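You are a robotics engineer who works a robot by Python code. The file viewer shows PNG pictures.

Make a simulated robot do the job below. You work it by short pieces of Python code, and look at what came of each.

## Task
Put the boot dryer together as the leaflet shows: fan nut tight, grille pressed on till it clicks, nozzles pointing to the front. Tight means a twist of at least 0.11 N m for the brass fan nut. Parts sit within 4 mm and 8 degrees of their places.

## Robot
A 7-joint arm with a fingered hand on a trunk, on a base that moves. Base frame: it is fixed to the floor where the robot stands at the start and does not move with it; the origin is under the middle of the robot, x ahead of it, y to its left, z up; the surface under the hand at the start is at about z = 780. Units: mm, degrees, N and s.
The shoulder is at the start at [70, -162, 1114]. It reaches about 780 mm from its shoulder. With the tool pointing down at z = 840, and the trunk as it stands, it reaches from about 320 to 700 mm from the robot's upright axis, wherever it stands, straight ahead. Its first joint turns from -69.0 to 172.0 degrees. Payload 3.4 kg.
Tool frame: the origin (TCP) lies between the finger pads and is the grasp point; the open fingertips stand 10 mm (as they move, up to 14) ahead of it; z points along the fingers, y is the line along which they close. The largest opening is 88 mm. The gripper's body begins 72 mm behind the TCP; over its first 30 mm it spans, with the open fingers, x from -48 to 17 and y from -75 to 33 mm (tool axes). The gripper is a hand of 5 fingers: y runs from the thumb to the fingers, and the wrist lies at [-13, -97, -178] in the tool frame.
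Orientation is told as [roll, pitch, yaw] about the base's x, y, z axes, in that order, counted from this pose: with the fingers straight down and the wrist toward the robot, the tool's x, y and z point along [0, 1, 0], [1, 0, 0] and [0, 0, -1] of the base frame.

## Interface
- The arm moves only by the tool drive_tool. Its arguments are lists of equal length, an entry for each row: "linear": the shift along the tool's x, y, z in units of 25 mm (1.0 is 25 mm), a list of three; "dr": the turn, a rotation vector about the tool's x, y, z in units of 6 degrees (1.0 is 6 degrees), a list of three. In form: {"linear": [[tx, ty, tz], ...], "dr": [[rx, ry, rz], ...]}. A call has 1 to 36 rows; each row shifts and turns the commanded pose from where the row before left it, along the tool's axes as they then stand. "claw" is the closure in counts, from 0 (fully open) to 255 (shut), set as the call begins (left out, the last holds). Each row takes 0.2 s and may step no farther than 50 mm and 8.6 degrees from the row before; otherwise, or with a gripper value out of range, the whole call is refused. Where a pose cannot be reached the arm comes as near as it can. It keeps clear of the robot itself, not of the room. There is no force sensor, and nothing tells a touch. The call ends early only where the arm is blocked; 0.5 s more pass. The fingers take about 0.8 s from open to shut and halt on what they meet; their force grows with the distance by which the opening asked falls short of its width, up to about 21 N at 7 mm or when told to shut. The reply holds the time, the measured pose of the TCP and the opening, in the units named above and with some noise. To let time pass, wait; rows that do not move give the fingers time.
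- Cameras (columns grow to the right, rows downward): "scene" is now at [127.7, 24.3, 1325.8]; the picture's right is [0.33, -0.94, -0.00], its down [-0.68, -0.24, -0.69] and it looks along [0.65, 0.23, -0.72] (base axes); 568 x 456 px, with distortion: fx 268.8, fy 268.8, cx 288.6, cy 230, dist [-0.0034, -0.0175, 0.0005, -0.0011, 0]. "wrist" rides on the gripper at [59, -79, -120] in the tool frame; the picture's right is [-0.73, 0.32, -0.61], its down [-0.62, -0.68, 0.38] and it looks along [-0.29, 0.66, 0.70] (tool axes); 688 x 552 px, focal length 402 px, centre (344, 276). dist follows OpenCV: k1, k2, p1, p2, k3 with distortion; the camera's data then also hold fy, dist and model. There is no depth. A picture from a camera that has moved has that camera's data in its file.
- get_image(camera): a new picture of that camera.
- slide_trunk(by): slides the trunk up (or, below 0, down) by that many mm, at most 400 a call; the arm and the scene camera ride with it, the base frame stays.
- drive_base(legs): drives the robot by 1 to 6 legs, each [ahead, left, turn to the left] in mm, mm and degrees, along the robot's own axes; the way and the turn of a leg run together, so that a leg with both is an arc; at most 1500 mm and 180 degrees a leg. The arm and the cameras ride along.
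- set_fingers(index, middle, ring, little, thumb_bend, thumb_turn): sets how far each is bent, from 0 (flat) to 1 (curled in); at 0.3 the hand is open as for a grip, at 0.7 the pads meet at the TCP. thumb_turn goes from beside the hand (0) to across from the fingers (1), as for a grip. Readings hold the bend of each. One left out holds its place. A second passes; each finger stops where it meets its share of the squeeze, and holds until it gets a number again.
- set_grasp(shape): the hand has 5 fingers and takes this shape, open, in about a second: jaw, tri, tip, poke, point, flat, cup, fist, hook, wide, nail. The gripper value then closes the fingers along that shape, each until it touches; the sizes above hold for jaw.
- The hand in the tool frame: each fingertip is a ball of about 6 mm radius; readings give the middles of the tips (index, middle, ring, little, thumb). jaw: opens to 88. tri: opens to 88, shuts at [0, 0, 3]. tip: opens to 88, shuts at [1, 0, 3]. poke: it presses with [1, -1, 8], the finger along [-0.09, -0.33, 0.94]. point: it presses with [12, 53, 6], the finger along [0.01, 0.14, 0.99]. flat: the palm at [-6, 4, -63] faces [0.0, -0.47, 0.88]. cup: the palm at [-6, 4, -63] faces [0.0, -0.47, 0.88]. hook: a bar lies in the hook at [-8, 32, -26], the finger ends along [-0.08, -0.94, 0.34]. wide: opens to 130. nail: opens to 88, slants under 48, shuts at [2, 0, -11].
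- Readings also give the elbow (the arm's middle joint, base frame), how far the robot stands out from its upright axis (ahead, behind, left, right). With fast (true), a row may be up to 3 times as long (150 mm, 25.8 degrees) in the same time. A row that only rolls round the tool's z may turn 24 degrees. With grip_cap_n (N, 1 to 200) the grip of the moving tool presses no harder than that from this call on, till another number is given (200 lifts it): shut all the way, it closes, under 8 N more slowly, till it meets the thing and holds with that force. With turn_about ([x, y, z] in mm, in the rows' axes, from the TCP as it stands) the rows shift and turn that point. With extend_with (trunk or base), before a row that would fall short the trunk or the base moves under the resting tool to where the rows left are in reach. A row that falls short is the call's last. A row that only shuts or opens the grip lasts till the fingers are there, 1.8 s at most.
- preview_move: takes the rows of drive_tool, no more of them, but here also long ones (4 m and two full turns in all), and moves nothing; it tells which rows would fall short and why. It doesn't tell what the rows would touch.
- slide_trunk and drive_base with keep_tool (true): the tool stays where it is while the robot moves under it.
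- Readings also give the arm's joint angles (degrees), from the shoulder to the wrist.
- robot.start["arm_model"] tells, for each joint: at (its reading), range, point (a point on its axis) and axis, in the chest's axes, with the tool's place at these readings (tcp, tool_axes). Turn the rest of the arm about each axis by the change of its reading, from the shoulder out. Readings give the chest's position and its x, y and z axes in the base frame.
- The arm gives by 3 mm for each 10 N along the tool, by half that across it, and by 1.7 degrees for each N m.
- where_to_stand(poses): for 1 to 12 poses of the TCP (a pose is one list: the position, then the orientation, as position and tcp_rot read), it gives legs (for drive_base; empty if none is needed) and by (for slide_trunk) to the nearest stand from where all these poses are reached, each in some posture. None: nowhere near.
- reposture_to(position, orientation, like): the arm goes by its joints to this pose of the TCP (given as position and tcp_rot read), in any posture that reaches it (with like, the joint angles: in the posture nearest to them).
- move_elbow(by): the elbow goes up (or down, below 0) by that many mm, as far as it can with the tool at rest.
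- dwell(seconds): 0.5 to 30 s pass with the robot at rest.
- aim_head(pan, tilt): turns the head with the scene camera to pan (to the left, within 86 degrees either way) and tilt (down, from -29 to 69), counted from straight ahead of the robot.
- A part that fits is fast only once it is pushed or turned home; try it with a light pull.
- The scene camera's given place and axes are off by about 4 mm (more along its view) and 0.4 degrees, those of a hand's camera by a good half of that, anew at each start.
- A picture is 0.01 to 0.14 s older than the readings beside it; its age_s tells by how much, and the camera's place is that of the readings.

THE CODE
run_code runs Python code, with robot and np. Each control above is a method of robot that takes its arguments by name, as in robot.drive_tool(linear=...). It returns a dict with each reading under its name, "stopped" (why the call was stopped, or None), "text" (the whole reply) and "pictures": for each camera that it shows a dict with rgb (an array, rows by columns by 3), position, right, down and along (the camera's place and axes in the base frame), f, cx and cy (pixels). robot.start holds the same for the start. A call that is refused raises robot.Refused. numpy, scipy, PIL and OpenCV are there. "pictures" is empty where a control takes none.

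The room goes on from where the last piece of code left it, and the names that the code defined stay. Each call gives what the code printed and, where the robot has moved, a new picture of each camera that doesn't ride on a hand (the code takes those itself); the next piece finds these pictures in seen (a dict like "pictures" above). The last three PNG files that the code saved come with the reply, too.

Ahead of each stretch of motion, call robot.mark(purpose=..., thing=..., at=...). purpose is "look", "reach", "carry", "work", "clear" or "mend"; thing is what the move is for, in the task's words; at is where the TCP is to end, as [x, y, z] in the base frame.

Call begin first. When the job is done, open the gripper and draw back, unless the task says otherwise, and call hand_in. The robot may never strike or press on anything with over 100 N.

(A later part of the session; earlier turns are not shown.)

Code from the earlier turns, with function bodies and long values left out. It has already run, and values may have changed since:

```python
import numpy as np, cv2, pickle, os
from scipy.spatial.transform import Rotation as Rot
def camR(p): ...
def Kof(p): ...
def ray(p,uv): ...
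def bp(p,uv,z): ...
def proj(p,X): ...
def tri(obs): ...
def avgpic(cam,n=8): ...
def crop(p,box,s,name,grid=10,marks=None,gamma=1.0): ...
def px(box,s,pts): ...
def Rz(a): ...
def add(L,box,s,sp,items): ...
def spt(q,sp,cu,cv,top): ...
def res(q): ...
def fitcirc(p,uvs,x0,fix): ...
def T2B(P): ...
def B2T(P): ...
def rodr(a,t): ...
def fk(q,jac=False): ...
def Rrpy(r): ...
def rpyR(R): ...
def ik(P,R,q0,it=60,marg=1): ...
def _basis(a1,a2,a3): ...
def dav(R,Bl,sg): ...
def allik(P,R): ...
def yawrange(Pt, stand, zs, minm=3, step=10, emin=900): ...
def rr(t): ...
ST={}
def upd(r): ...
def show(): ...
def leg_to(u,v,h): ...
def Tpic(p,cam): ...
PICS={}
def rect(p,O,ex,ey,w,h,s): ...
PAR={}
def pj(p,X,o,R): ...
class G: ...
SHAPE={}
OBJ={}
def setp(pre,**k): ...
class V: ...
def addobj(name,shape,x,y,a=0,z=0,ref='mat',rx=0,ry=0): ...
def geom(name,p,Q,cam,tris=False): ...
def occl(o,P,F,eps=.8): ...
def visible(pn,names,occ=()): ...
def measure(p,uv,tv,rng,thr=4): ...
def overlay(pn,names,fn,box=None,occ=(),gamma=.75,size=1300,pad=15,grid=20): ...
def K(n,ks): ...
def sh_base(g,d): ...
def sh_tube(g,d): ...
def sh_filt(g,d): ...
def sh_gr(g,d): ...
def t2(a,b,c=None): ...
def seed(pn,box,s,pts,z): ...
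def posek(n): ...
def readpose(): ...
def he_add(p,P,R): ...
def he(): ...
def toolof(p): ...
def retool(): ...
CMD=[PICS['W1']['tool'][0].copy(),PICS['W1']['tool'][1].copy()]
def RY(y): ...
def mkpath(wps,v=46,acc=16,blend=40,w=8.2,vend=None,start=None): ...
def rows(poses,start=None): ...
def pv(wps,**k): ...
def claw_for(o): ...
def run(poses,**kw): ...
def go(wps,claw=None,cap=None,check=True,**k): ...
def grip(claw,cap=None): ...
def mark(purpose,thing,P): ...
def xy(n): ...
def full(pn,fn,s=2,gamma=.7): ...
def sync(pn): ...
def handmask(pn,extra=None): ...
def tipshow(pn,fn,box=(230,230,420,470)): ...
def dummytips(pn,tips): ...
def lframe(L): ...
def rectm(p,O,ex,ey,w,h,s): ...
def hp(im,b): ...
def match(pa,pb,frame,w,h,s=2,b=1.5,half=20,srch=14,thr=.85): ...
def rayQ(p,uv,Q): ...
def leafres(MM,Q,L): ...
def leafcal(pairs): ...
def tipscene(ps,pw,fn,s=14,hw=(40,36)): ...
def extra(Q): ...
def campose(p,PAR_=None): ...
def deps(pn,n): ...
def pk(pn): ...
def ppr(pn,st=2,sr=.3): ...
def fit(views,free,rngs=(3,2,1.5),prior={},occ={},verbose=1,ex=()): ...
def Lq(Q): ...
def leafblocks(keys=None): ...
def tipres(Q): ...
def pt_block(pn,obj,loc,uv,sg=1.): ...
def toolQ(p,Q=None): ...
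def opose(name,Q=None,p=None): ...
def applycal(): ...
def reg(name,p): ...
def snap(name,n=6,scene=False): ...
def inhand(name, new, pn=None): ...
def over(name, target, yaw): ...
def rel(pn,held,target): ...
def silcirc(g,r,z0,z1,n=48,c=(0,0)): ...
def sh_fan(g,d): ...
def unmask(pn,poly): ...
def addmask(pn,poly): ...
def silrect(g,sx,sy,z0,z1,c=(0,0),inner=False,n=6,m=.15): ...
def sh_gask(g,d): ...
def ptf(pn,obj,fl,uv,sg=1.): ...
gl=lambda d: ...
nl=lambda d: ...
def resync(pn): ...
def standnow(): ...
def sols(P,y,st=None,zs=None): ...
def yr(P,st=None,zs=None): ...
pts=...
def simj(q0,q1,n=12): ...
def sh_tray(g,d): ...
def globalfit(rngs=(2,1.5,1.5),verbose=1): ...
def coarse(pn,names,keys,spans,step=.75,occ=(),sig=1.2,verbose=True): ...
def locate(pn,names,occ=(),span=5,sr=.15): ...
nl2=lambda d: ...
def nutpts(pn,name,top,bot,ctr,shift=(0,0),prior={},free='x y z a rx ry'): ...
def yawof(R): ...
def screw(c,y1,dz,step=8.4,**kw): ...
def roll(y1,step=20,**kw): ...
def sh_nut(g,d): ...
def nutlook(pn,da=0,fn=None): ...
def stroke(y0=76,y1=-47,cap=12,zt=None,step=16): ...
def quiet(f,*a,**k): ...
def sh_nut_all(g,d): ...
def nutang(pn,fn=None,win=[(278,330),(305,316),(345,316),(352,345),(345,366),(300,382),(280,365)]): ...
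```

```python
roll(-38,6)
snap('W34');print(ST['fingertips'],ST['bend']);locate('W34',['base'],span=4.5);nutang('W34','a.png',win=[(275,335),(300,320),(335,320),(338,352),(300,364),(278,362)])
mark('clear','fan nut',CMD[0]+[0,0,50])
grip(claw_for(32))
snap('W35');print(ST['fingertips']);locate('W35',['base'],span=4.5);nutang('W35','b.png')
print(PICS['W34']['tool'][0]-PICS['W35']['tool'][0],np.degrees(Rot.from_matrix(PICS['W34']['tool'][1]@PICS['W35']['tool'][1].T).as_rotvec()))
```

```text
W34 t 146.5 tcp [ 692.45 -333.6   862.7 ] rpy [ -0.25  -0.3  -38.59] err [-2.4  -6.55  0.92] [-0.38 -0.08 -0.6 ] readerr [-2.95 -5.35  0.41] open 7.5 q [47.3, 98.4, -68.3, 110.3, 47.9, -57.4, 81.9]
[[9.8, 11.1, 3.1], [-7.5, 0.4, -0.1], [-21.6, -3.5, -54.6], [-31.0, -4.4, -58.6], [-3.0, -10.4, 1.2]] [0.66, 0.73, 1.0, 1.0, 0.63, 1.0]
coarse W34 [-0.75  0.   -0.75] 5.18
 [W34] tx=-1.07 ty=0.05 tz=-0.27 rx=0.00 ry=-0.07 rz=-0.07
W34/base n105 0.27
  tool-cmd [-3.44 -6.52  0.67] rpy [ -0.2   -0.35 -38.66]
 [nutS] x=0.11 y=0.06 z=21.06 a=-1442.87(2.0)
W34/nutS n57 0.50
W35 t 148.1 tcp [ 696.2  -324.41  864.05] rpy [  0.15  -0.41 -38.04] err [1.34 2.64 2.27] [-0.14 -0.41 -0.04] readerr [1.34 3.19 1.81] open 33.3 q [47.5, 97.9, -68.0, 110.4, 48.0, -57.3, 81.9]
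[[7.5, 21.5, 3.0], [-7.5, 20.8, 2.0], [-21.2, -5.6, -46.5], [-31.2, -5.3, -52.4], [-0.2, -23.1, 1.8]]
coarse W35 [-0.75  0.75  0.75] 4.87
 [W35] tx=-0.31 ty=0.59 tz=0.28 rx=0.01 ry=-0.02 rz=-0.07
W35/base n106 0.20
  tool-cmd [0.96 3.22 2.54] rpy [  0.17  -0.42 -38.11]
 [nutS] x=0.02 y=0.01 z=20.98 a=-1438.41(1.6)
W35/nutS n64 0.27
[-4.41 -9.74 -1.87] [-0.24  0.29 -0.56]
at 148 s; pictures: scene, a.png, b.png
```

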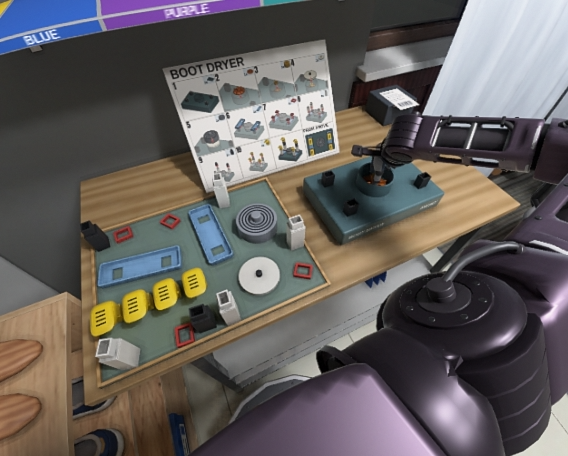

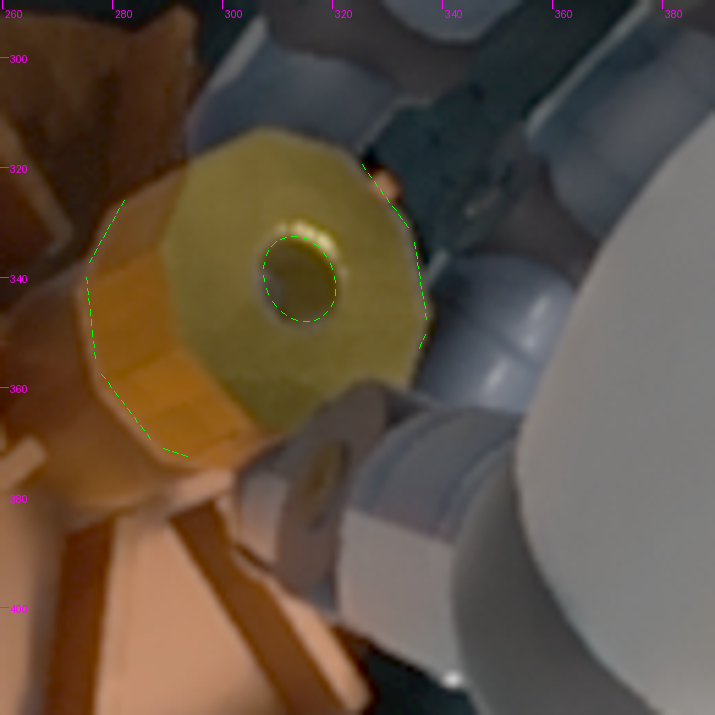

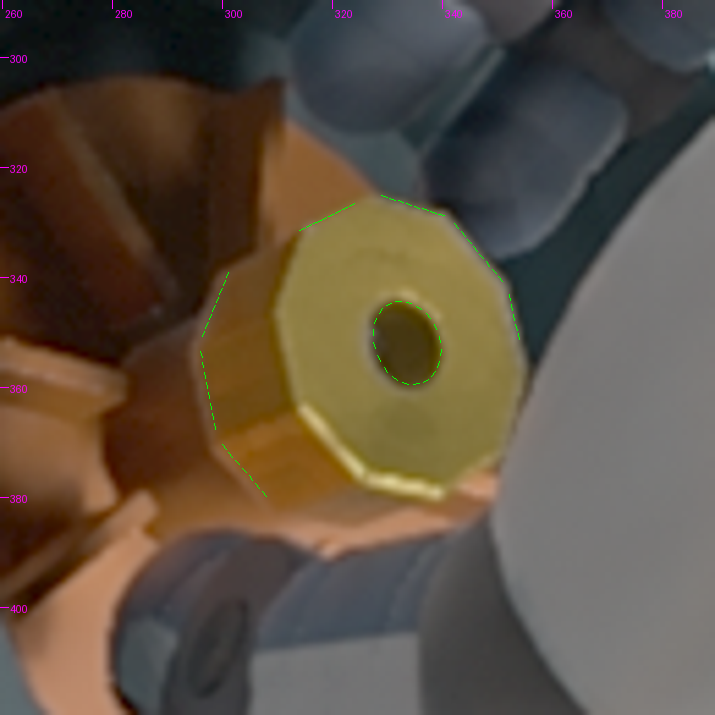

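```python
NC=xy('base')+[0,0,0];zt=PAR['base.z']+20.7+5+3
resync('W35')
y0=0.
Pg=np.r_[NC[:2]+(Rz(y0)@[0,10.,0])[:2],zt]
mark('work','fan nut',Pg)
go([(Pg,y0)],acc=14)
snap('W36');locate('W36',['base'],span=4.5);nutang('W36',win=[(295,345),(320,335),(345,335),(350,390),(295,390)])
print('nut in tool',PICS['W36']['tool'][1].T@(xy('nutS')-PICS['W36']['tool'][0]))
overlay('W36',['nutS'],'a.png',box=(260,280,400,430),gamma=.55,size=900)
```

```text
W36 t 150.3 tcp [ 693.56 -320.9   863.92] rpy [-0.04 -0.46 -0.16] err [-0.6  -4.35 -0.26] [-0.04 -0.46 -0.16] readerr [-1.04 -2.56 -0.67] open 33.2 q [41.2, 103.3, -67.4, 103.3, 78.0, -27.6, 24.5]
coarse W36 [-0.75  1.5   0.  ] 4.88
 [W36] tx=-0.66 ty=1.30 tz=0.21 rx=0.07 ry=0.09 rz=0.07
W36/base n138 0.25
  tool-cmd [-1.36 -2.8  -0.24] rpy [ 0.03 -0.37 -0.09]
 [nutS] x=0.07 y=0.06 z=20.41(0.3) a=-1437.12(2.0)
W36/nutS n60 0.27
nut in tool [-7.14  1.39  8.05]
at 150 s; pictures: scene, a.png
```

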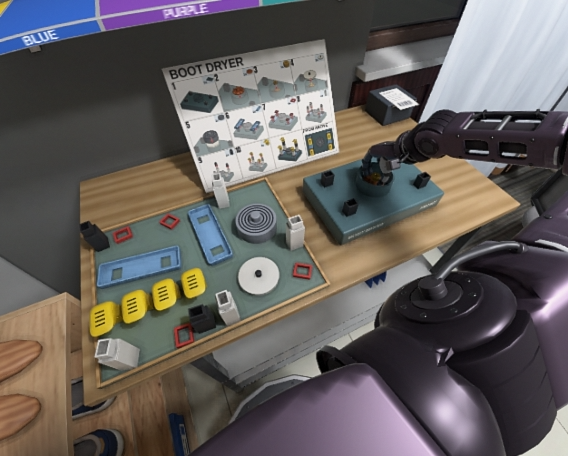

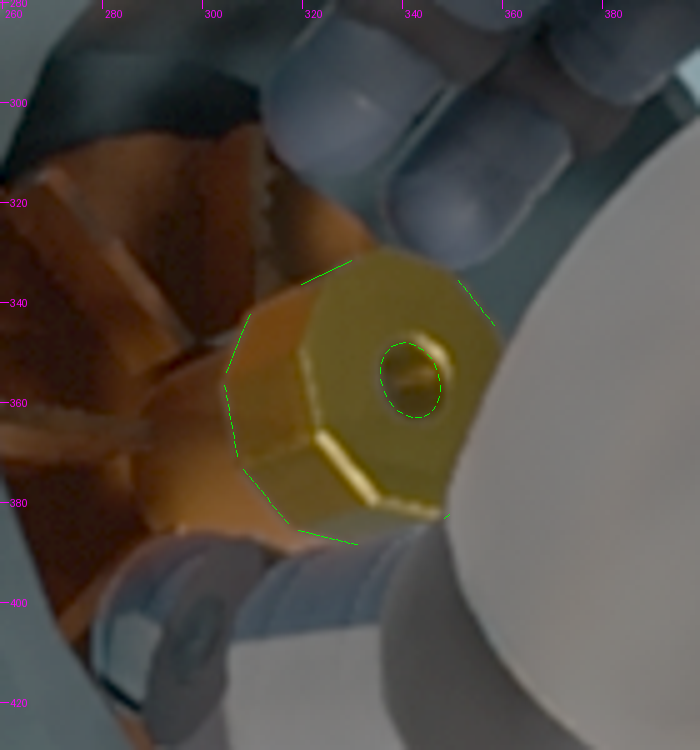

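```python
resync('W36')
run([(np.r_[NC[0]+.3,NC[1]+10.2,zt],CMD[1])])
grip(255,cap=200);print(ST['opening'],ST['fingertips'])
NW=[(296,345),(315,330),(345,330),(348,362),(300,368)]
snap('W37');locate('W37',['base'],span=4.5);nutang('W37','a.png',win=NW)
print('nut in tool',PICS['W37']['tool'][1].T@(xy('nutS')-PICS['W37']['tool'][0]))
screw(NC,-30,0,step=6);print(ST['opening'],ST['fingertips'])
snap('W38');locate('W38',['base'],span=5.5);nutang('W38','b.png',win=NW)
print('nut in tool',PICS['W38']['tool'][1].T@(xy('nutS')-PICS['W38']['tool'][0]))
```

```text
10.7 [[7.1, 5.3, 2.6], [-7.1, 13.0, 3.9], [-21.2, -5.6, -46.5], [-29.4, -6.8, -51.9], [0.6, -16.0, 2.6]]
W37 t 152.4 tcp [ 696.07 -315.86  862.63] rpy [-0.09 -0.29  0.13] err [ 1.62  0.49 -1.54] [-0.09 -0.29  0.13] readerr [ 1.6   0.95 -1.17] open 10.7 q [41.3, 102.7, -67.0, 103.4, 77.2, -28.2, 25.2]
coarse W37 [0.   0.75 0.75] 4.77
 [W37] tx=0.12 ty=0.30 tz=0.70 rx=0.15 ry=0.02 rz=0.02
W37/base n135 0.25
  tool-cmd [ 1.71  1.14 -1.03] rpy [ 0.06 -0.27  0.15]
 [nutS] x=0.13 y=0.08 z=20.03(0.4) a=-1435.49(2.2)
W37/nutS n19 0.11
nut in tool [-11.26  -1.95   7.62]
3.1 [[4.6, -0.1, 2.3], [-11.2, 6.3, 2.4], [-21.2, -4.5, -55.1], [-30.9, -4.6, -59.1], [-2.0, 3.3, -2.9]]
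W38 t 154.2 tcp [ 706.89 -313.31  862.95] rpy [  0.51  -0.31 -29.71] err [ 7.37  4.56 -1.22] [ 0.29 -0.53  0.29] readerr [ 7.53  4.99 -2.17] open 3.1 q [44.7, 98.1, -65.7, 109.6, 49.7, -51.1, 74.5]
coarse W38 [ 0.5   0.5  -0.25] 5.19
 [W38] tx=0.78 ty=0.25 tz=-0.37 rx=0.04 ry=0.01 rz=-0.06
W38/base n158 0.20
  tool-cmd [ 8.05  4.85 -1.66] rpy [  0.54  -0.29 -29.77]
Traceback (most recent call last):
  File "code61", line 9, in <module>
    snap('W38');locate('W38',['base'],span=5.5);nutang('W38','b.png',win=NW)
                                                ~~~~~~^^^^^^^^^^^^^^^^^^^^^^
  File "code57", line 13, in nutang
    fit({pn:['nutS']},K('nutS','x y z a'),rngs=(2,1.5,1.5),prior={'nutS.x':(0,.2),'nutS.y':(-.1,.2)})
    ~~~^^^^^^^^^^^^^^^^^^^^^^^^^^^^^^^^^^^^^^^^^^^^^^^^^^^^^^^^^^^^^^^^^^^^^^^^^^^^^^^^^^^^^^^^^^^^^^
  File "code23", line 24, in fit
    r0=np.concatenate(Rr);J=np.vstack(Jj);w0=np.concatenate(ws+[np.ones(ne)]);x=np.array([PAR[k] for k in free])
ValueError: need at least one array to concatenate
at 154 s; pictures: scene, a.png
```

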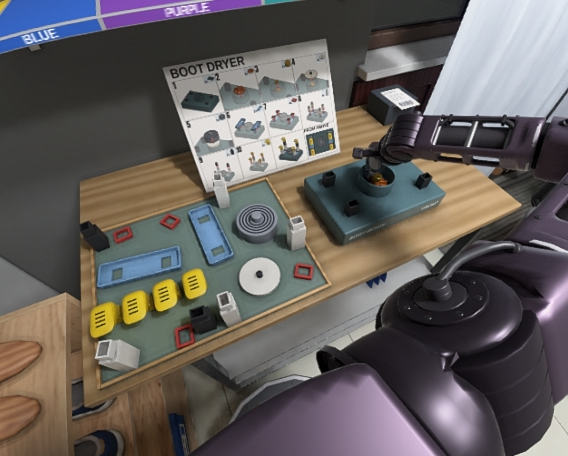

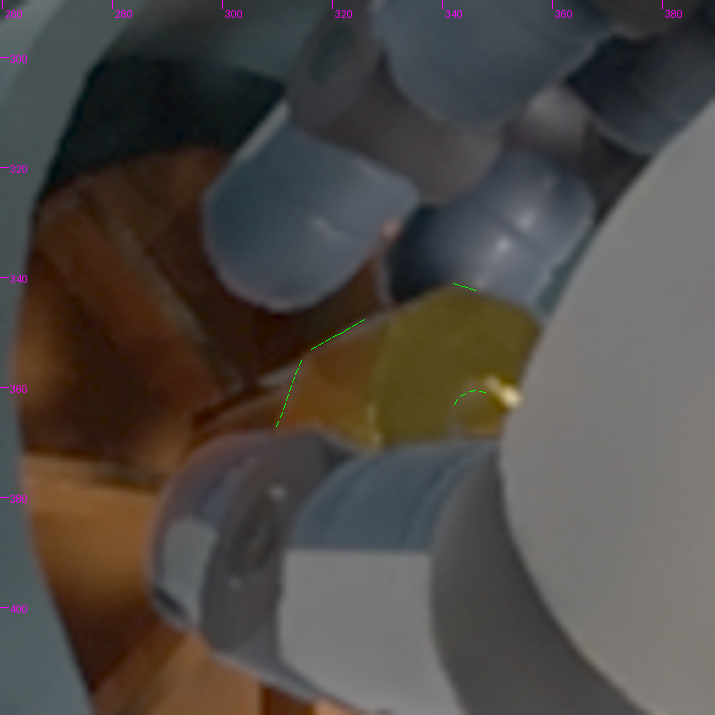

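```python
print('nut in tool',PICS['W38']['tool'][1].T@(xy('nutS')-PICS['W38']['tool'][0]))
crop(PICS['W38'],(260,280,420,430),6,'b.png',gamma=.55)
mark('mend','fan nut',np.r_[NC[:2],zt])
grip(claw_for(33))
snap('W39');locate('W39',['base'],span=5.5)
print('nut in tool',PICS['W39']['tool'][1].T@(xy('nutS')-PICS['W39']['tool'][0]),ST['fingertips'])
overlay('W39',['nutS'],'a.png',box=(260,280,400,430),gamma=.55,size=900)
```

```text
nut in tool [-18.59  -4.92   9.63]
W39 t 155.7 tcp [ 698.8  -314.66  864.07] rpy [ -0.11  -0.31 -30.13] err [-0.72  3.21 -0.1 ] [-0.25 -0.21 -0.13] readerr [-0.44  1.75 -1.57] open 33.4 q [44.6, 98.6, -66.0, 110.1, 49.3, -51.5, 74.8]
coarse W39 [ 0.5  -1.75 -0.25] 5.16
 [W39] tx=0.28 ty=-1.99 tz=-0.43 rx=0.01 ry=-0.06 rz=0.07
W39/base n140 0.19
  tool-cmd [-0.22  1.3  -0.51] rpy [ -0.07  -0.35 -30.07]
nut in tool [-11.28   0.53  11.  ] [[7.2, 20.7, 2.5], [-7.8, 20.9, 3.3], [-21.0, -5.9, -46.9], [-30.1, -7.1, -52.5], [-0.5, -22.5, 3.1]]
at 156 s; pictures: scene, b.png, a.png
```

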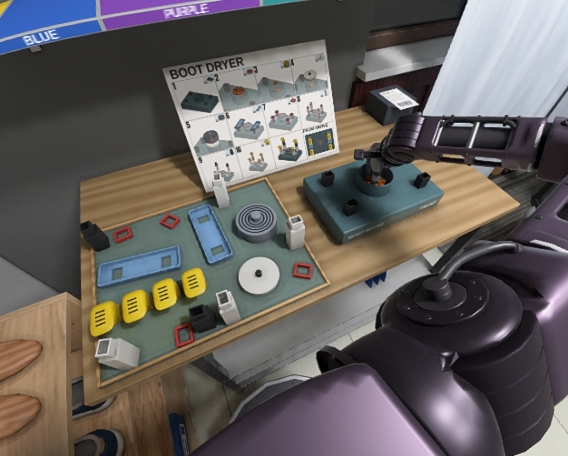

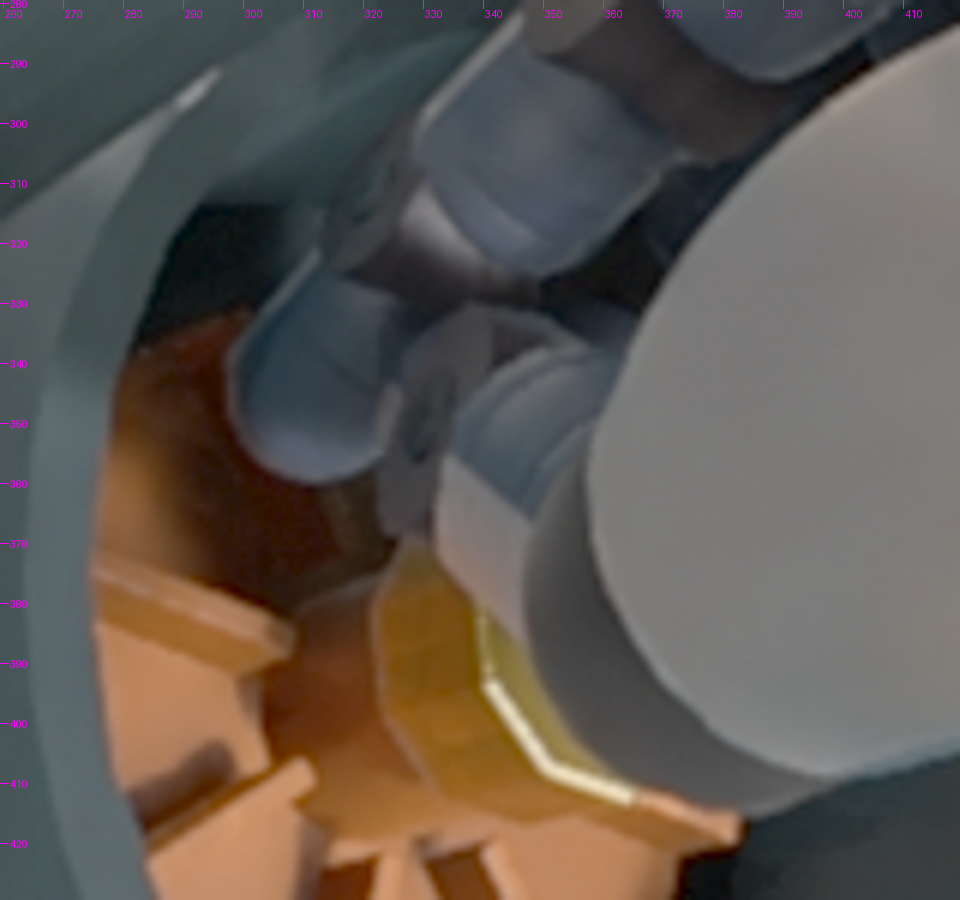

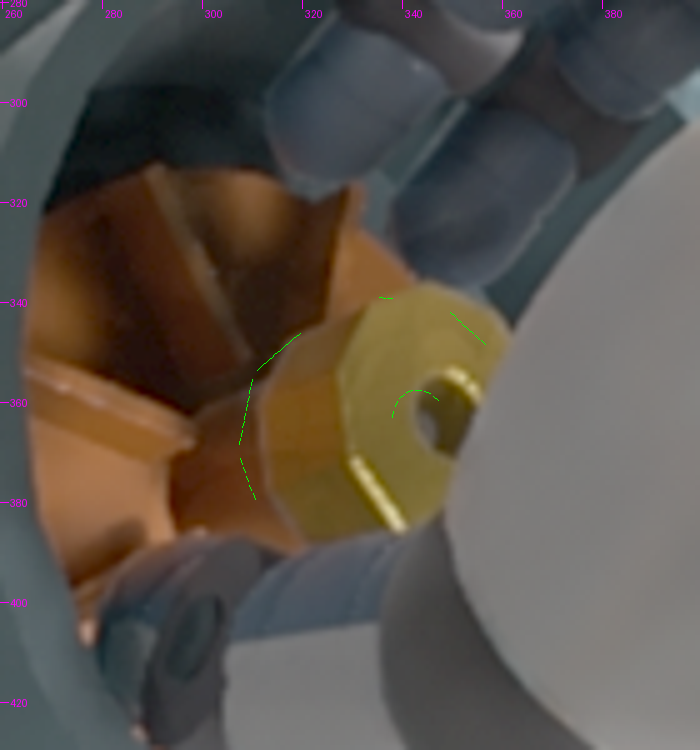

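```python
def nutang2(pn,win):
    handmask(pn);unmask(pn,win);setp('nutS',x=0,y=0,z=20.6,a=-1437)
    coarse(pn,['nutS'],K('nutS','a x y'),[18,1,1],step=[1,.25,.25],verbose=False)
    quiet(fit,{pn:['nutS']},K('nutS','x y z a'),rngs=(2,1.5,1.5),prior={'nutS.z':(20.6,.2)});print(pn,[round(PAR['nutS.'+k],2) for k in'xyza'])
for pn in('W27','W28','W29','W30','W31','W32','W33','W34','W35','W36'):
    nutang2(pn,[(280,335),(305,322),(335,322),(338,355),(300,362),(282,362)])
nutang2('W39',[(305,345),(330,332),(355,332),(350,378),(305,384)])
overlay('W39',['nutS'],'a.png',box=(280,300,400,420),gamma=.55,size=900)
```

```text
W27 [0.26, -0.1, 20.64, -1424.91]
W28 [0.05, 0.44, 20.65, -1432.04]
W29 [-0.07, 0.66, 20.62, -1435.73]
W30 [-0.56, 0.27, 20.75, -1436.63]
W31 [-0.43, 0.31, 20.62, -1437.26]
W32 [-0.33, 0.4, 20.65, -1436.05]
W33 [-0.28, 0.56, 20.68, -1434.01]
W34 [0.09, 0.5, 20.7, -1432.18]
W35 [0.06, -0.18, 20.66, -1439.85]
W36 [-0.09, 0.38, 20.62, -1436.9]
W39 [0.23, 0.37, 20.66, -1446.5]
at 156 s; pictures: a.png
```

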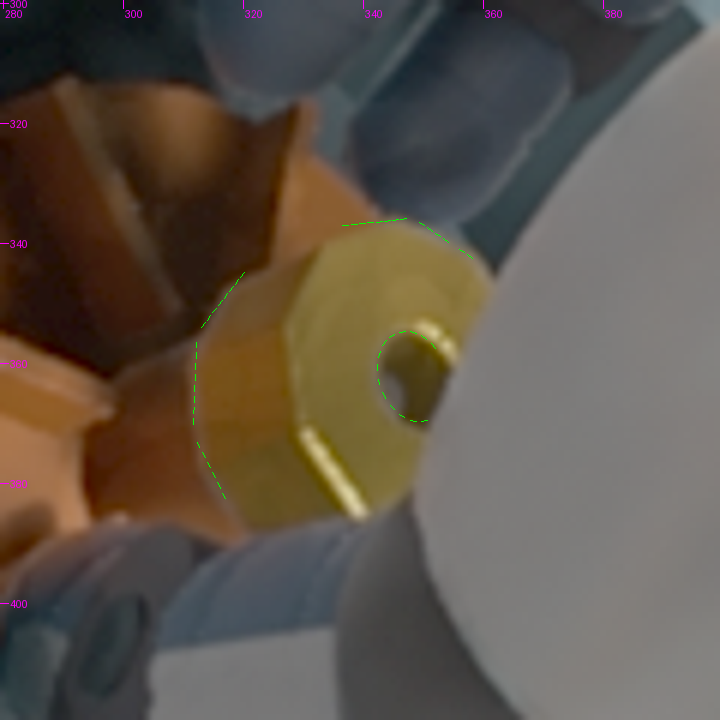

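```python
def vang(pn,uvs,h=30.7):
    P=bp(PICS[pn],uvs,PAR['base.z']+h)[:,:2];e=np.diff(P,axis=0);a=np.degrees(np.arctan2(e[:,1],e[:,0]))
    c=P-xy('base')[:2];print(pn,'edge dirs mod36',np.round((a-108)%36,1),'len',np.linalg.norm(e,axis=1),'vertex ang',np.round(np.degrees(np.arctan2(c[:,1],c[:,0]))%36,1),np.linalg.norm(c,axis=1))
print(-1437%36,-1446.5%36)
vang('W38',px((260,280),6,[(481,615),(488,683),(545,768),(632,798)]))
vang('W39',px((280,300),6,[(325,250),(287,332),(303,428),(362,517)]))
vang('W36',px((260,280),5,[(303,348),(320,433),(375,502),(447,516)]))
vang('W35',px((260,290),5.5,[(303,228),(277,312),(301,405),(365,480),(443,494)]))
for pn,P in[('W35',px((260,290),5.5,[(272,85),(50,88)])),('W36',px((260,280),5,[(258,128),(48,172)])),('W39',px((280,300),6,[(312,100),(70,78)])),('W30',px((240,280),7,[(215,108),(490,165)])),('W14',px((250,280),7,[(60,205),(345,280)]))]:
    c=bp(PICS[pn],P,PAR['base.z']+10.3)[:,:2]-xy('base')[:2];print(pn,'blade',np.degrees(np.arctan2(c[:,1],c[:,0]))%45,np.linalg.norm(c,axis=1))
```

```text
3 29.5
W38 edge dirs mod36 [1.6 1.9 3.6] len [4.16 6.37 7.06] vertex ang [16.4  3.5  2.4  4.9] [ 9.96 10.58 10.7  10.7 ]
W39 edge dirs mod36 [4.1 6.7 1.7] len [6.81 6.12 6.76] vertex ang [4.  5.3 3.  4.4] [10.62 10.68 10.4  10.65]
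W36 edge dirs mod36 [3.3 1.6 5.8] len [6.52 6.79 6.94] vertex ang [2.9 3.1 4.3 6.1] [10.53 10.5  10.76 10.68]
W35 edge dirs mod36 [5.6 5.6 1.7 4.5] len [6.84 6.49 6.86 6.66] vertex ang [2.8 3.  2.5 4.2 4.6] [11.15 10.82 10.48 10.69 10.67]
W35 blade [28.81 26.83] [28.18 29.44]
W36 blade [28.18 29.39] [28.95 29.8 ]
W39 blade [26.98 26.73] [29.23 29.32]
W30 blade [28.19 31.25] [29.56 28.28]
W14 blade [28.69 29.74] [30.22 29.39]
at 156 s; pictures: none, as the robot has not moved
```

```python
y0=5.
Pg=np.r_[NC[:2]+(Rz(y0)@[0,2.,0])[:2],zt]
mark('work','fan nut',Pg)
go([(Pg,y0)],acc=14)
run([(CMD[0].copy(),CMD[1].copy())]*5,claw=255,grip_cap_n=200);print(ST['opening'],ST['fingertips'])
screw(NC,-37,0,step=6);print(ST['opening'],ST['fingertips'])
snap('W40');locate('W40',['base'],span=5.5)
print('nut in tool',PICS['W40']['tool'][1].T@(xy('base')-PICS['W40']['tool'][0]))
mark('clear','fan nut',CMD[0]+[0,0,50])
grip(claw_for(32))
snap('W41');locate('W41',['base'],span=5.5)
crop(PICS['W40'],(270,300,380,410),8,'a.png',gamma=.55);crop(PICS['W41'],(270,300,380,410),8,'b.png',gamma=.55)
```

```text
10.4 [[2.7, 11.4, 4.5], [-8.7, 11.3, 3.4], [-21.0, -5.3, -52.5], [-29.5, -5.8, -57.9], [-1.7, -15.2, 2.1]]
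8.9 [[7.3, 6.5, 3.2], [-11.4, 12.2, 2.8], [-21.3, -3.4, -55.8], [-31.2, -5.6, -58.6], [-3.8, -13.9, 1.6]]
W40 t 161.9 tcp [ 698.59 -322.14  862.25] rpy [  0.12  -0.24 -36.67] err [ 3.23  2.81 -1.92] [-0.05 -0.26  0.34] readerr [ 2.09  2.44 -2.17] open 8.9 q [47.7, 97.6, -68.8, 110.1, 47.7, -56.2, 80.9]
coarse W40 [-0.25  0.5   1.25] 4.88
 [W40] tx=-0.51 ty=0.24 tz=0.88 rx=-0.01 ry=-0.02 rz=-0.00
W40/base n105 0.24
  tool-cmd [ 2.77  3.04 -1.01] rpy [  0.12  -0.26 -36.67]
nut in tool [-6.15 -0.54 27.67]
W41 t 163.4 tcp [ 696.44 -325.31  863.55] rpy [ -0.05  -0.4  -37.16] err [ 1.08 -0.36 -0.62] [-0.29 -0.29 -0.16] readerr [-0.2   0.62 -0.37] open 32.9 q [47.7, 97.8, -68.8, 110.1, 47.7, -56.4, 81.1]
coarse W41 [-0.25  0.5  -0.25] 4.87
 [W41] tx=-0.80 ty=0.68 tz=0.76 rx=0.04 ry=0.01 rz=0.06
W41/base n113 0.23
  tool-cmd [0.37 0.44 0.06] rpy [ -0.03  -0.37 -37.09]
at 163 s; pictures: scene, a.png, b.png
```

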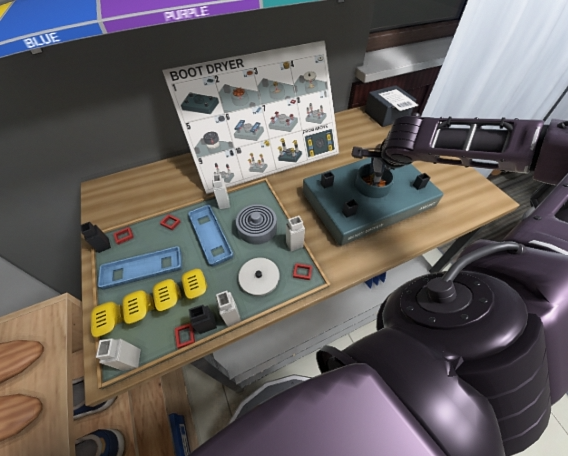

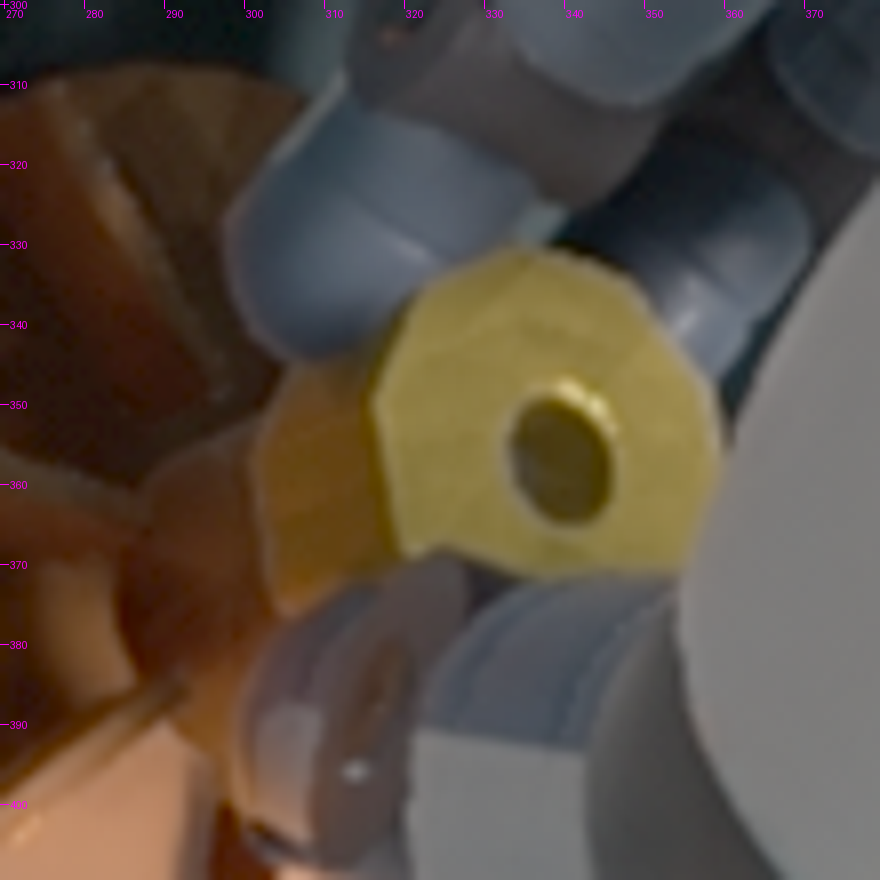

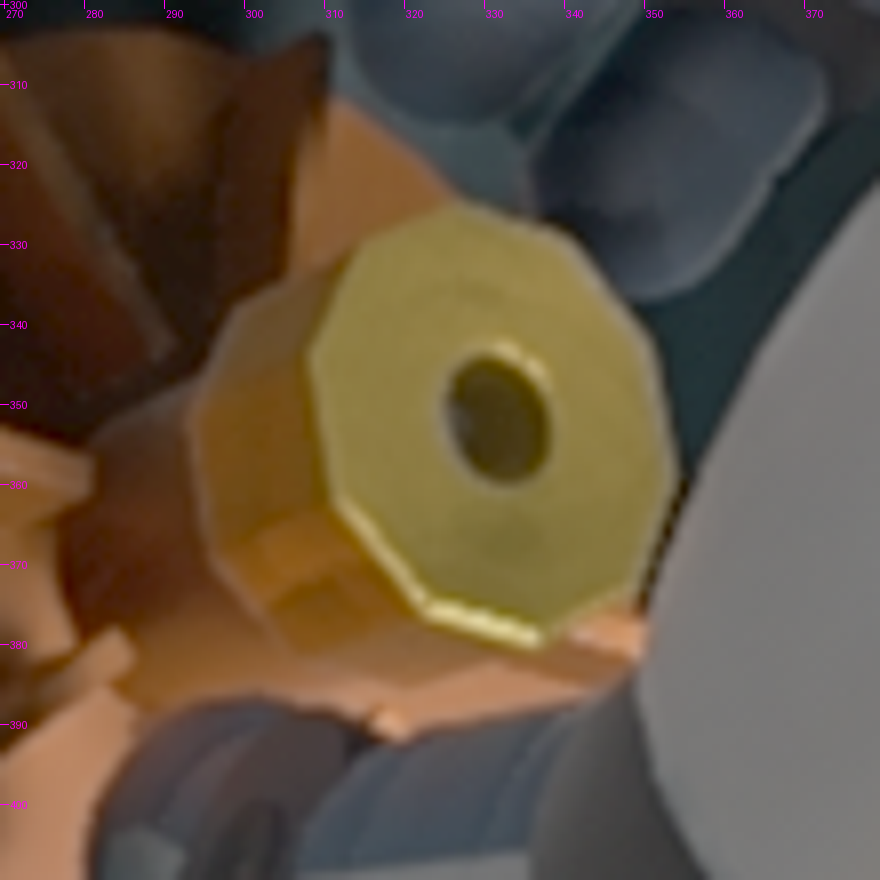

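```python
vang('W41',px((270,300),8,[(455,201),(362,242),(310,352),(335,495),(425,607),(540,645),(636,590),(679,470),(654,340),(572,236)]))
vang('W40',px((270,300),8,[(527,244),(420,292),(374,405),(400,553)]))
vang('W35',px((260,290),5.5,[(378,194),(303,228),(277,312),(301,405),(365,482),(443,496),(505,453),(527,367),(510,285),(450,213)]))
crop(PICS['W35'],(272,302,382,412),8,'a.png',gamma=.55)
```

```text
W41 edge dirs mod36 [ 1.2 35.   1.2  0.8 34.6  0.4 35.3 35.8  1. ] len [6.48 6.73 6.78 6.8  6.74 6.9  7.19 6.73 6.9 ] vertex ang [ 1.3 35.4 35.  35.2  0.3  0.8  1.7  3.1  1.1 35.6] [11.11 11.   11.03 10.76 10.62 10.86 10.97 11.38 11.66 11.59]
W40 edge dirs mod36 [1.1 1.4 1.3] len [7.54 6.63 6.96] vertex ang [34.5  2.7  1.8  2.4] [11.01 10.94 11.03 11.14]
W35 edge dirs mod36 [ 0.6  5.6  5.6  0.8  4.5  3.1  3.8 35.6  1.8] len [7.65 6.84 6.49 6.94 6.66 6.86 7.14 6.22 7.15] vertex ang [34.7  2.8  3.   2.5  4.5  4.3  5.   6.4  1.7  1.2] [11.13 11.15 10.82 10.48 10.82 10.81 11.   11.25 11.75 11.7 ]
at 163 s; pictures: a.png
```

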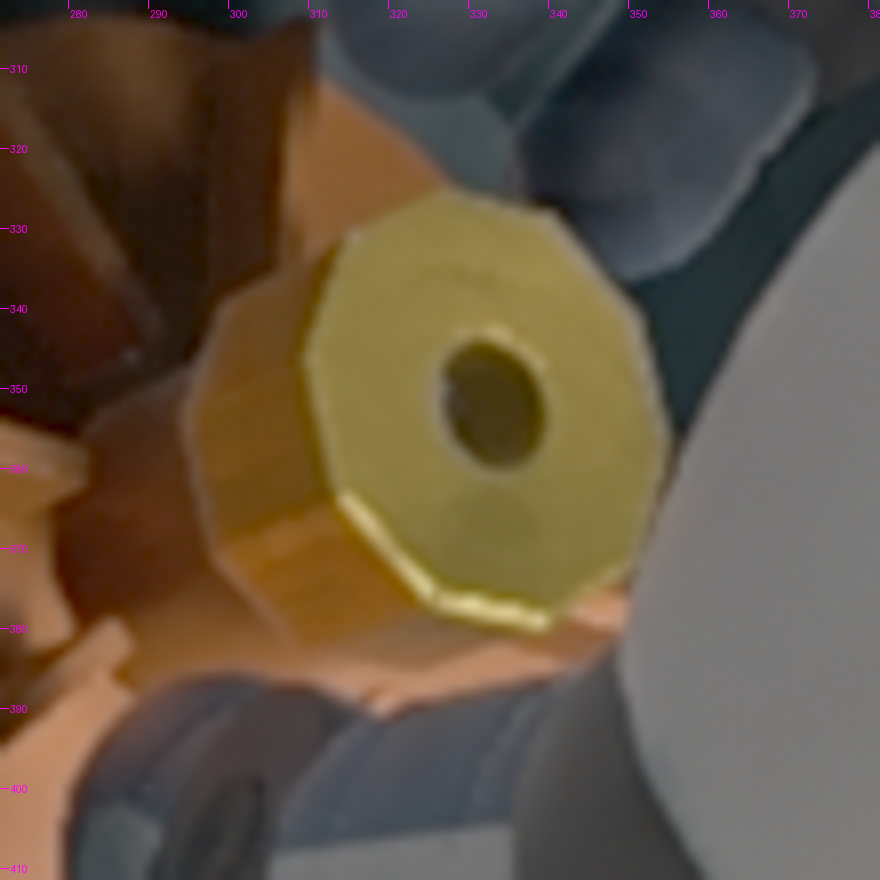

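```python
y0=0.
Pg=np.r_[NC[:2]+(Rz(y0)@[0,4.,0])[:2],zt]
mark('work','fan nut',Pg)
go([(Pg,y0)],acc=14)
r=upd(robot.set_fingers(middle=0.85,thumb_bend=0.85));print(ST['opening'],ST['fingertips'],ST['bend'])
snap('W42');locate('W42',['base'],span=5.5)
print('nut in tool',PICS['W42']['tool'][1].T@(xy('base')-PICS['W42']['tool'][0]))
crop(PICS['W42'],(275,300,385,410),8,'a.png',gamma=.55)
```

```text
17.2 [[7.1, 21.7, 3.4], [-10.0, 14.7, 5.8], [-21.4, -6.0, -46.7], [-30.1, -7.1, -51.5], [2.6, -10.0, 2.4]] [0.55, 0.6, 0.95, 0.97, 0.67, 1.0]
W42 t 166.6 tcp [ 691.5  -323.41  863.24] rpy [-0.36 -0.17 -0.12] err [-2.65 -0.86 -0.93] [-0.36 -0.17 -0.12] readerr [-2.36  0.05 -1.17] open 17.2 q [41.5, 102.9, -68.1, 102.3, 78.7, -27.4, 23.2]
coarse W42 [-0.25  0.5   0.5 ] 4.91
 [W42] tx=-0.35 ty=0.31 tz=0.65 rx=0.06 ry=0.03 rz=0.12
W42/base n132 0.29
  tool-cmd [-2.93 -0.26 -0.38] rpy [-0.3  -0.14  0.01]
nut in tool [-3.59  2.86 28.34]
at 167 s; pictures: scene, a.png
```

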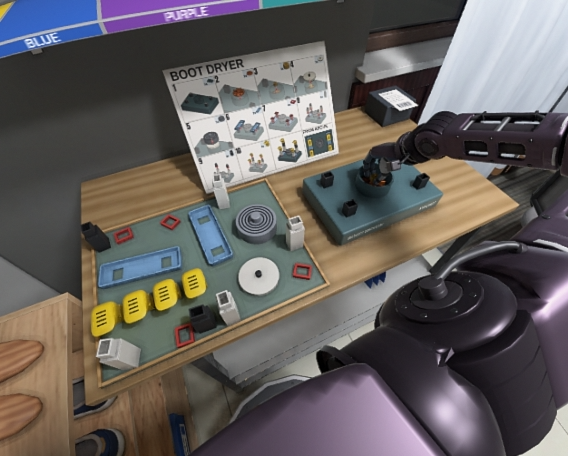

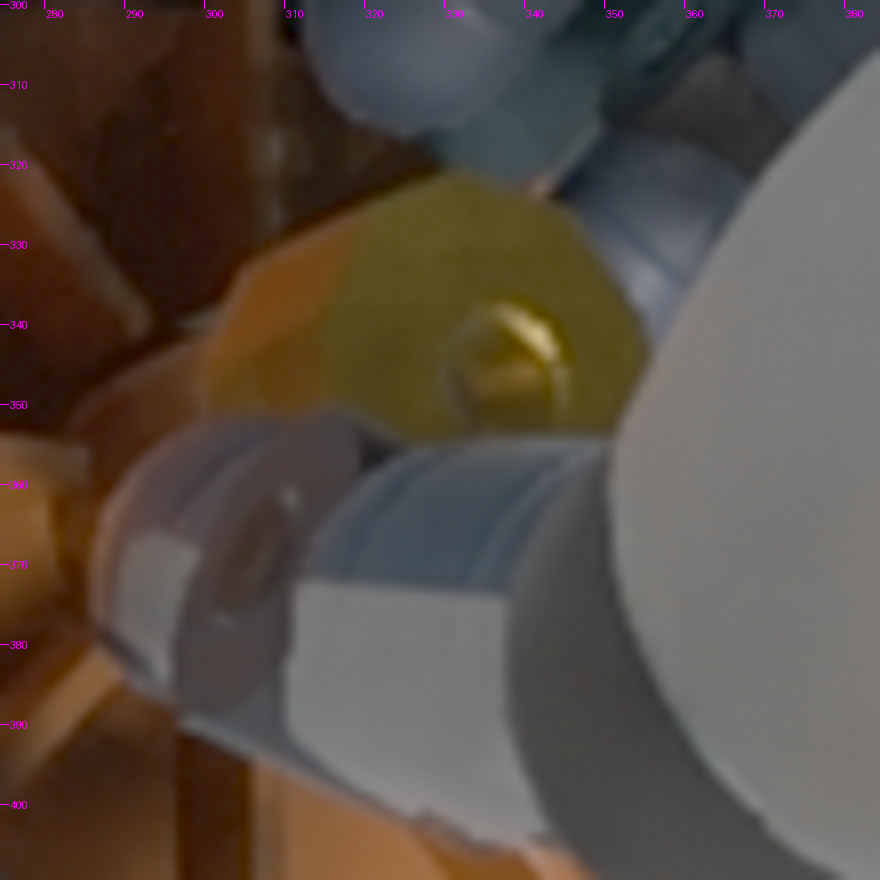

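```python
screw(NC,-34,0,step=6);print(ST['opening'],ST['fingertips'])
snap('W43');locate('W43',['base'],span=5.5)
print('nut in tool',PICS['W43']['tool'][1].T@(xy('base')-PICS['W43']['tool'][0]))
mark('clear','fan nut',CMD[0]+[0,0,50])
grip(claw_for(32));print(ST['opening'],ST['fingertips'])
snap('W44');locate('W44',['base'],span=5.5)
crop(PICS['W43'],(270,300,380,410),8,'a.png',gamma=.55);crop(PICS['W44'],(270,300,380,410),8,'b.png',gamma=.55)
```

```text
19.0 [[7.1, 21.7, 3.4], [-9.8, 15.7, 6.7], [-21.4, -6.0, -46.7], [-30.1, -7.1, -51.5], [-1.3, -11.2, 3.3]]
W43 t 168.3 tcp [ 693.22 -322.15  864.25] rpy [ -0.46   0.04 -33.83] err [-3.17  1.09  0.08] [-0.36  0.29  0.17] readerr [-3.61  1.42 -1.77] open 19.0 q [45.2, 98.4, -66.9, 110.3, 48.7, -54.1, 78.1]
coarse W43 [ 0.5   0.5  -0.25] 5.25
 [W43] tx=-0.03 ty=0.48 tz=-0.16 rx=-0.00 ry=-0.06 rz=0.08
W43/base n121 0.19
  tool-cmd [-2.94  1.6  -0.03] rpy [ -0.43  -0.01 -33.75]
nut in tool [-3.48  3.31 28.69]
23.0 [[7.0, 24.2, 2.0], [-9.8, 20.7, 6.7], [-21.4, -6.0, -46.7], [-30.1, -7.1, -51.5], [-2.1, -18.2, 3.5]]
W44 t 169.0 tcp [ 696.88 -320.43  864.95] rpy [ -0.31  -0.14 -33.77] err [0.49 2.8  0.78] [-0.34  0.05  0.23] readerr [ 1.15  2.86 -1.07] open 23.0 q [45.3, 98.2, -66.7, 110.1, 48.6, -54.2, 78.1]
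coarse W44 [ 0.5  -0.25 -1.  ] 5.1
 [W44] tx=0.29 ty=-0.29 tz=-0.85 rx=0.05 ry=0.02 rz=0.00
W44/base n117 0.19
  tool-cmd [ 0.74  2.63 -0.16] rpy [ -0.28  -0.1  -33.77]
at 169 s; pictures: scene, a.png, b.png
```

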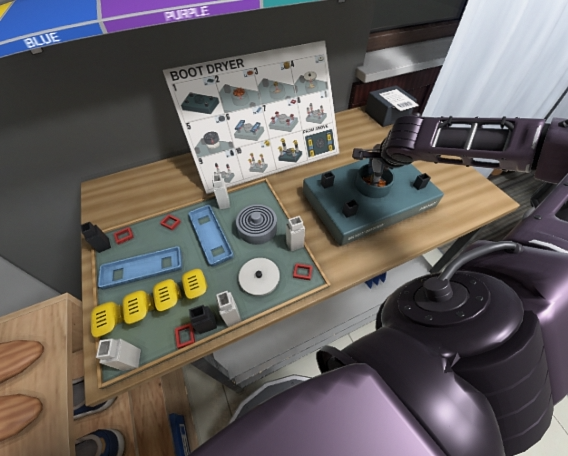

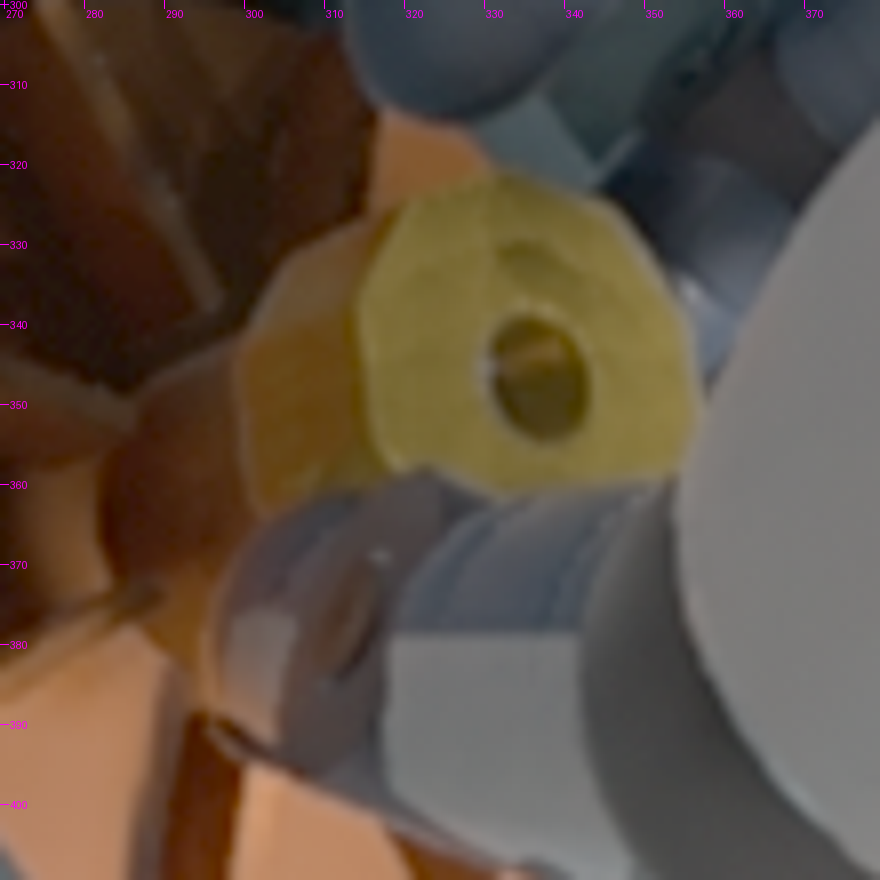

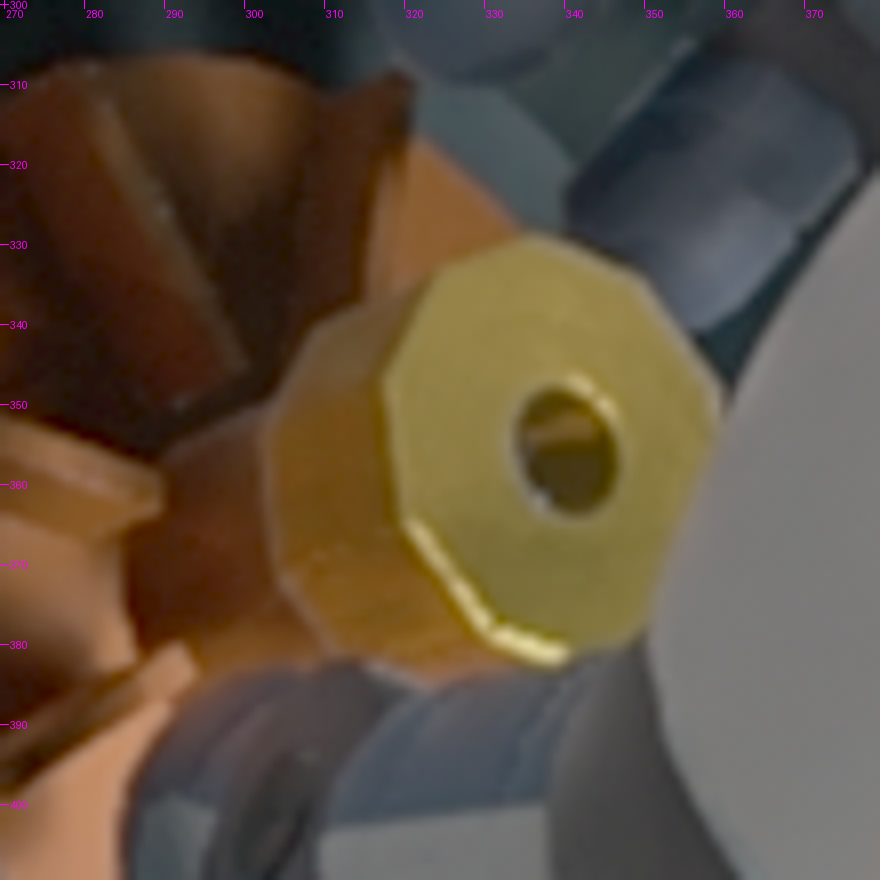

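```python
vang('W44',px((270,300),8,[(645,277),(537,232),(440,270),(385,380),(405,518),(488,632)]))
def sh_filt(g,d):
    g.cyl(d.r,0,d.t,n=48,sil=0,bot=False,top=False);g.silcirc(d.r,0,d.t,64);g.cyl(d.rk,d.t,d.t+d.hk,n=16,sil=3)
SHAPE['Fi']=sh_filt
crop(PICS['W14'],(130,0,420,140),5,'a.png',gamma=.8)
crop(PICS['S0'],(272,218,320,258),20,'b.png',grid=5)
for st,zs in[(standnow()[0],1114),(standnow()[0],1200),((180,60,0),1114),((200,60,-10),1114),((200,60,-10),1180),((170,40,0),1180)]:
    print(st,zs)
    for k in('filt','gr','tA','tB','g1','g2','w1','w2','w3','k1','n1','n4','well','trL','trR','BRlo','BRhi','FLlo'):print('%5s'%k,yr(pts[k],st,zs)[42:])
```

```text
W44 edge dirs mod36 [1.6 2.  0.2 2.2 1.2] len [7.03 6.83 6.94 6.58 6.71] vertex ang [35.7 35.9 35.7  0.7  0.   0.7] [11.46 11.22 10.94 10.95 10.73 10.62]
(np.float64(224.65233271878807), np.float64(98.10820253172999), 11.299999999999999) 1114
 filt #########|###......|....#####|#########
   gr .........|.########|#########|#######..
   tA .........|.########|#########|######...
   tB .........|...######|#########|######...
   g1 ######...|.........|....###.#|#########
   g2 #########|##.......|#########|#########
   w1 .........|.........|####.####|########.
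   w2 #########|######...|.........|#########
   w3 ###......|........#|#########|#########
   k1 #########|###......|#......##|#########
   n1 #######..|.....####|#########|#########
   n4 .........|.......##|#########|#########
 well .........|...######|#########|.........
  trL .........|.....#.##|#########|###......
  trR .........|#########|#####....|.........
 BRlo .......##|######...|####.....|.........
 BRhi .........|.....####|###......|.........
 FLlo .........|.....####|#########|###......
(np.float64(224.65233271878807), np.float64(98.10820253172999), 11.299999999999999) 1200
 filt #########|###......|.########|#########
   gr ........#|#########|#########|########.
   tA .........|#########|#########|######...
   tB .........|....#####|#########|####.....
   g1 ########.|........#|#########|#########
   g2 #########|###......|..#######|#########
   w1 ######...|.......##|#########|#########
   w2 #########|######...|.....####|#########
   w3 ###......|.........|.########|#########
   k1 #########|#####....|...######|#########
   n1 #########|......###|#########|#########
   n4 .........|........#|#########|#########
 well ......###|#########|#########|.........
  trL .........|#########|..#######|####.....
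  trR ....#####|#####.###|####.....|.........
 BRlo .......##|#########|##.......|.........
 BRhi .........|..#######|####.....|.........
 FLlo .........|....#####|#######.#|#######..
(180, 60, 0) 1114
 filt ####.#...|...######|#########|#########
   gr .........|.########|#########|####.....
   tA .........|...######|#########|##.......
   tB .........|........#|#########|.........
   g1 ########.|....#.###|#########|#########
   g2 #........|........#|#########|#########
   w1 .........|#########|#########|#######..
   w2 #######..|.....####|#########|#########
   w3 .........|.........|..#######|#######..
   k1 ###......|.....####|#########|#########
   n1 .........|....#####|#########|########.
   n4 .........|.........|.########|####.....
 well .........|#########|#########|.........
  trL .........|#########|#########|##.......
  trR .......##|#########|#####....|.........
 BRlo ........#|#########|###......|.........
 BRhi .........|.########|###......|.........
 FLlo .........|..#######|#########|####.....
(200, 60, -10) 1114
 filt ###......|..#######|#########|#########
   gr .........|.########|#########|###......
   tA .........|....#####|#########|##.......
   tB .........|.........|..######.|.........
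   g1 #######..|....#####|#########|#########
   g2 .........|.........|.########|#########
   w1 ........#|#########|#########|#######..
   w2 ###......|.......##|#########|#########
   w3 .........|.........|....#####|####.....
   k1 #........|........#|#########|#########
   n1 .........|.......##|#########|#######..
   n4 .........|.........|.....####|#........
 well ........#|#########|#########|.........
  trL ........#|#########|#########|##.......
  trR .......##|#########|#####....|.........
 BRlo ........#|#########|###......|.........
 BRhi .........|.########|###......|.........
 FLlo .........|#########|#########|####.....
(200, 60, -10) 1180
 filt #####....|...######|#########|#########
   gr .........|.########|#########|###......
   tA .........|.....####|#########|.........
   tB .........|.........|.........|.........
   g1 #######..|.....####|#########|#########
   g2 .........|.........|.########|########.
   w1 ........#|#########|#########|########.
   w2 ###......|.......##|#########|#########
   w3 .........|.........|...######|####.....
   k1 #........|.........|#########|#########
   n1 .........|.......##|#########|#######..
   n4 .........|.........|.....####|.........
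 well .......##|#########|#########|.........
  trL .......##|#########|#########|##.......
  trR ......###|#########|####.....|.........
 BRlo .........|#########|##.......|.........
 BRhi .........|#########|###......|.........
 FLlo ......###|#########|#########|#####....
(170, 40, 0) 1180
 filt ###......|...######|#########|#########
   gr .........|.########|#########|###......
   tA .........|....#####|#########|.........
   tB .........|.........|..####...|.........
   g1 #######..|....#.###|#########|#########
   g2 .........|........#|#########|#########
   w1 ........#|#########|#########|########.
   w2 #####....|.....####|#########|#########
   w3 .........|.........|..#######|#####....
   k1 ##.......|.......##|#########|#########
   n1 .........|.....####|#########|#######..
   n4 .........|.........|..#######|##.......
 well .......##|#########|#########|.........
  trL ........#|#########|#########|###......
  trR ......###|#########|#####....|.........
 BRlo .........|#########|###......|.........
 BRhi .........|#########|####.....|.........
 FLlo ........#|#########|#########|#####....
at 169 s; pictures: a.png, b.png
```

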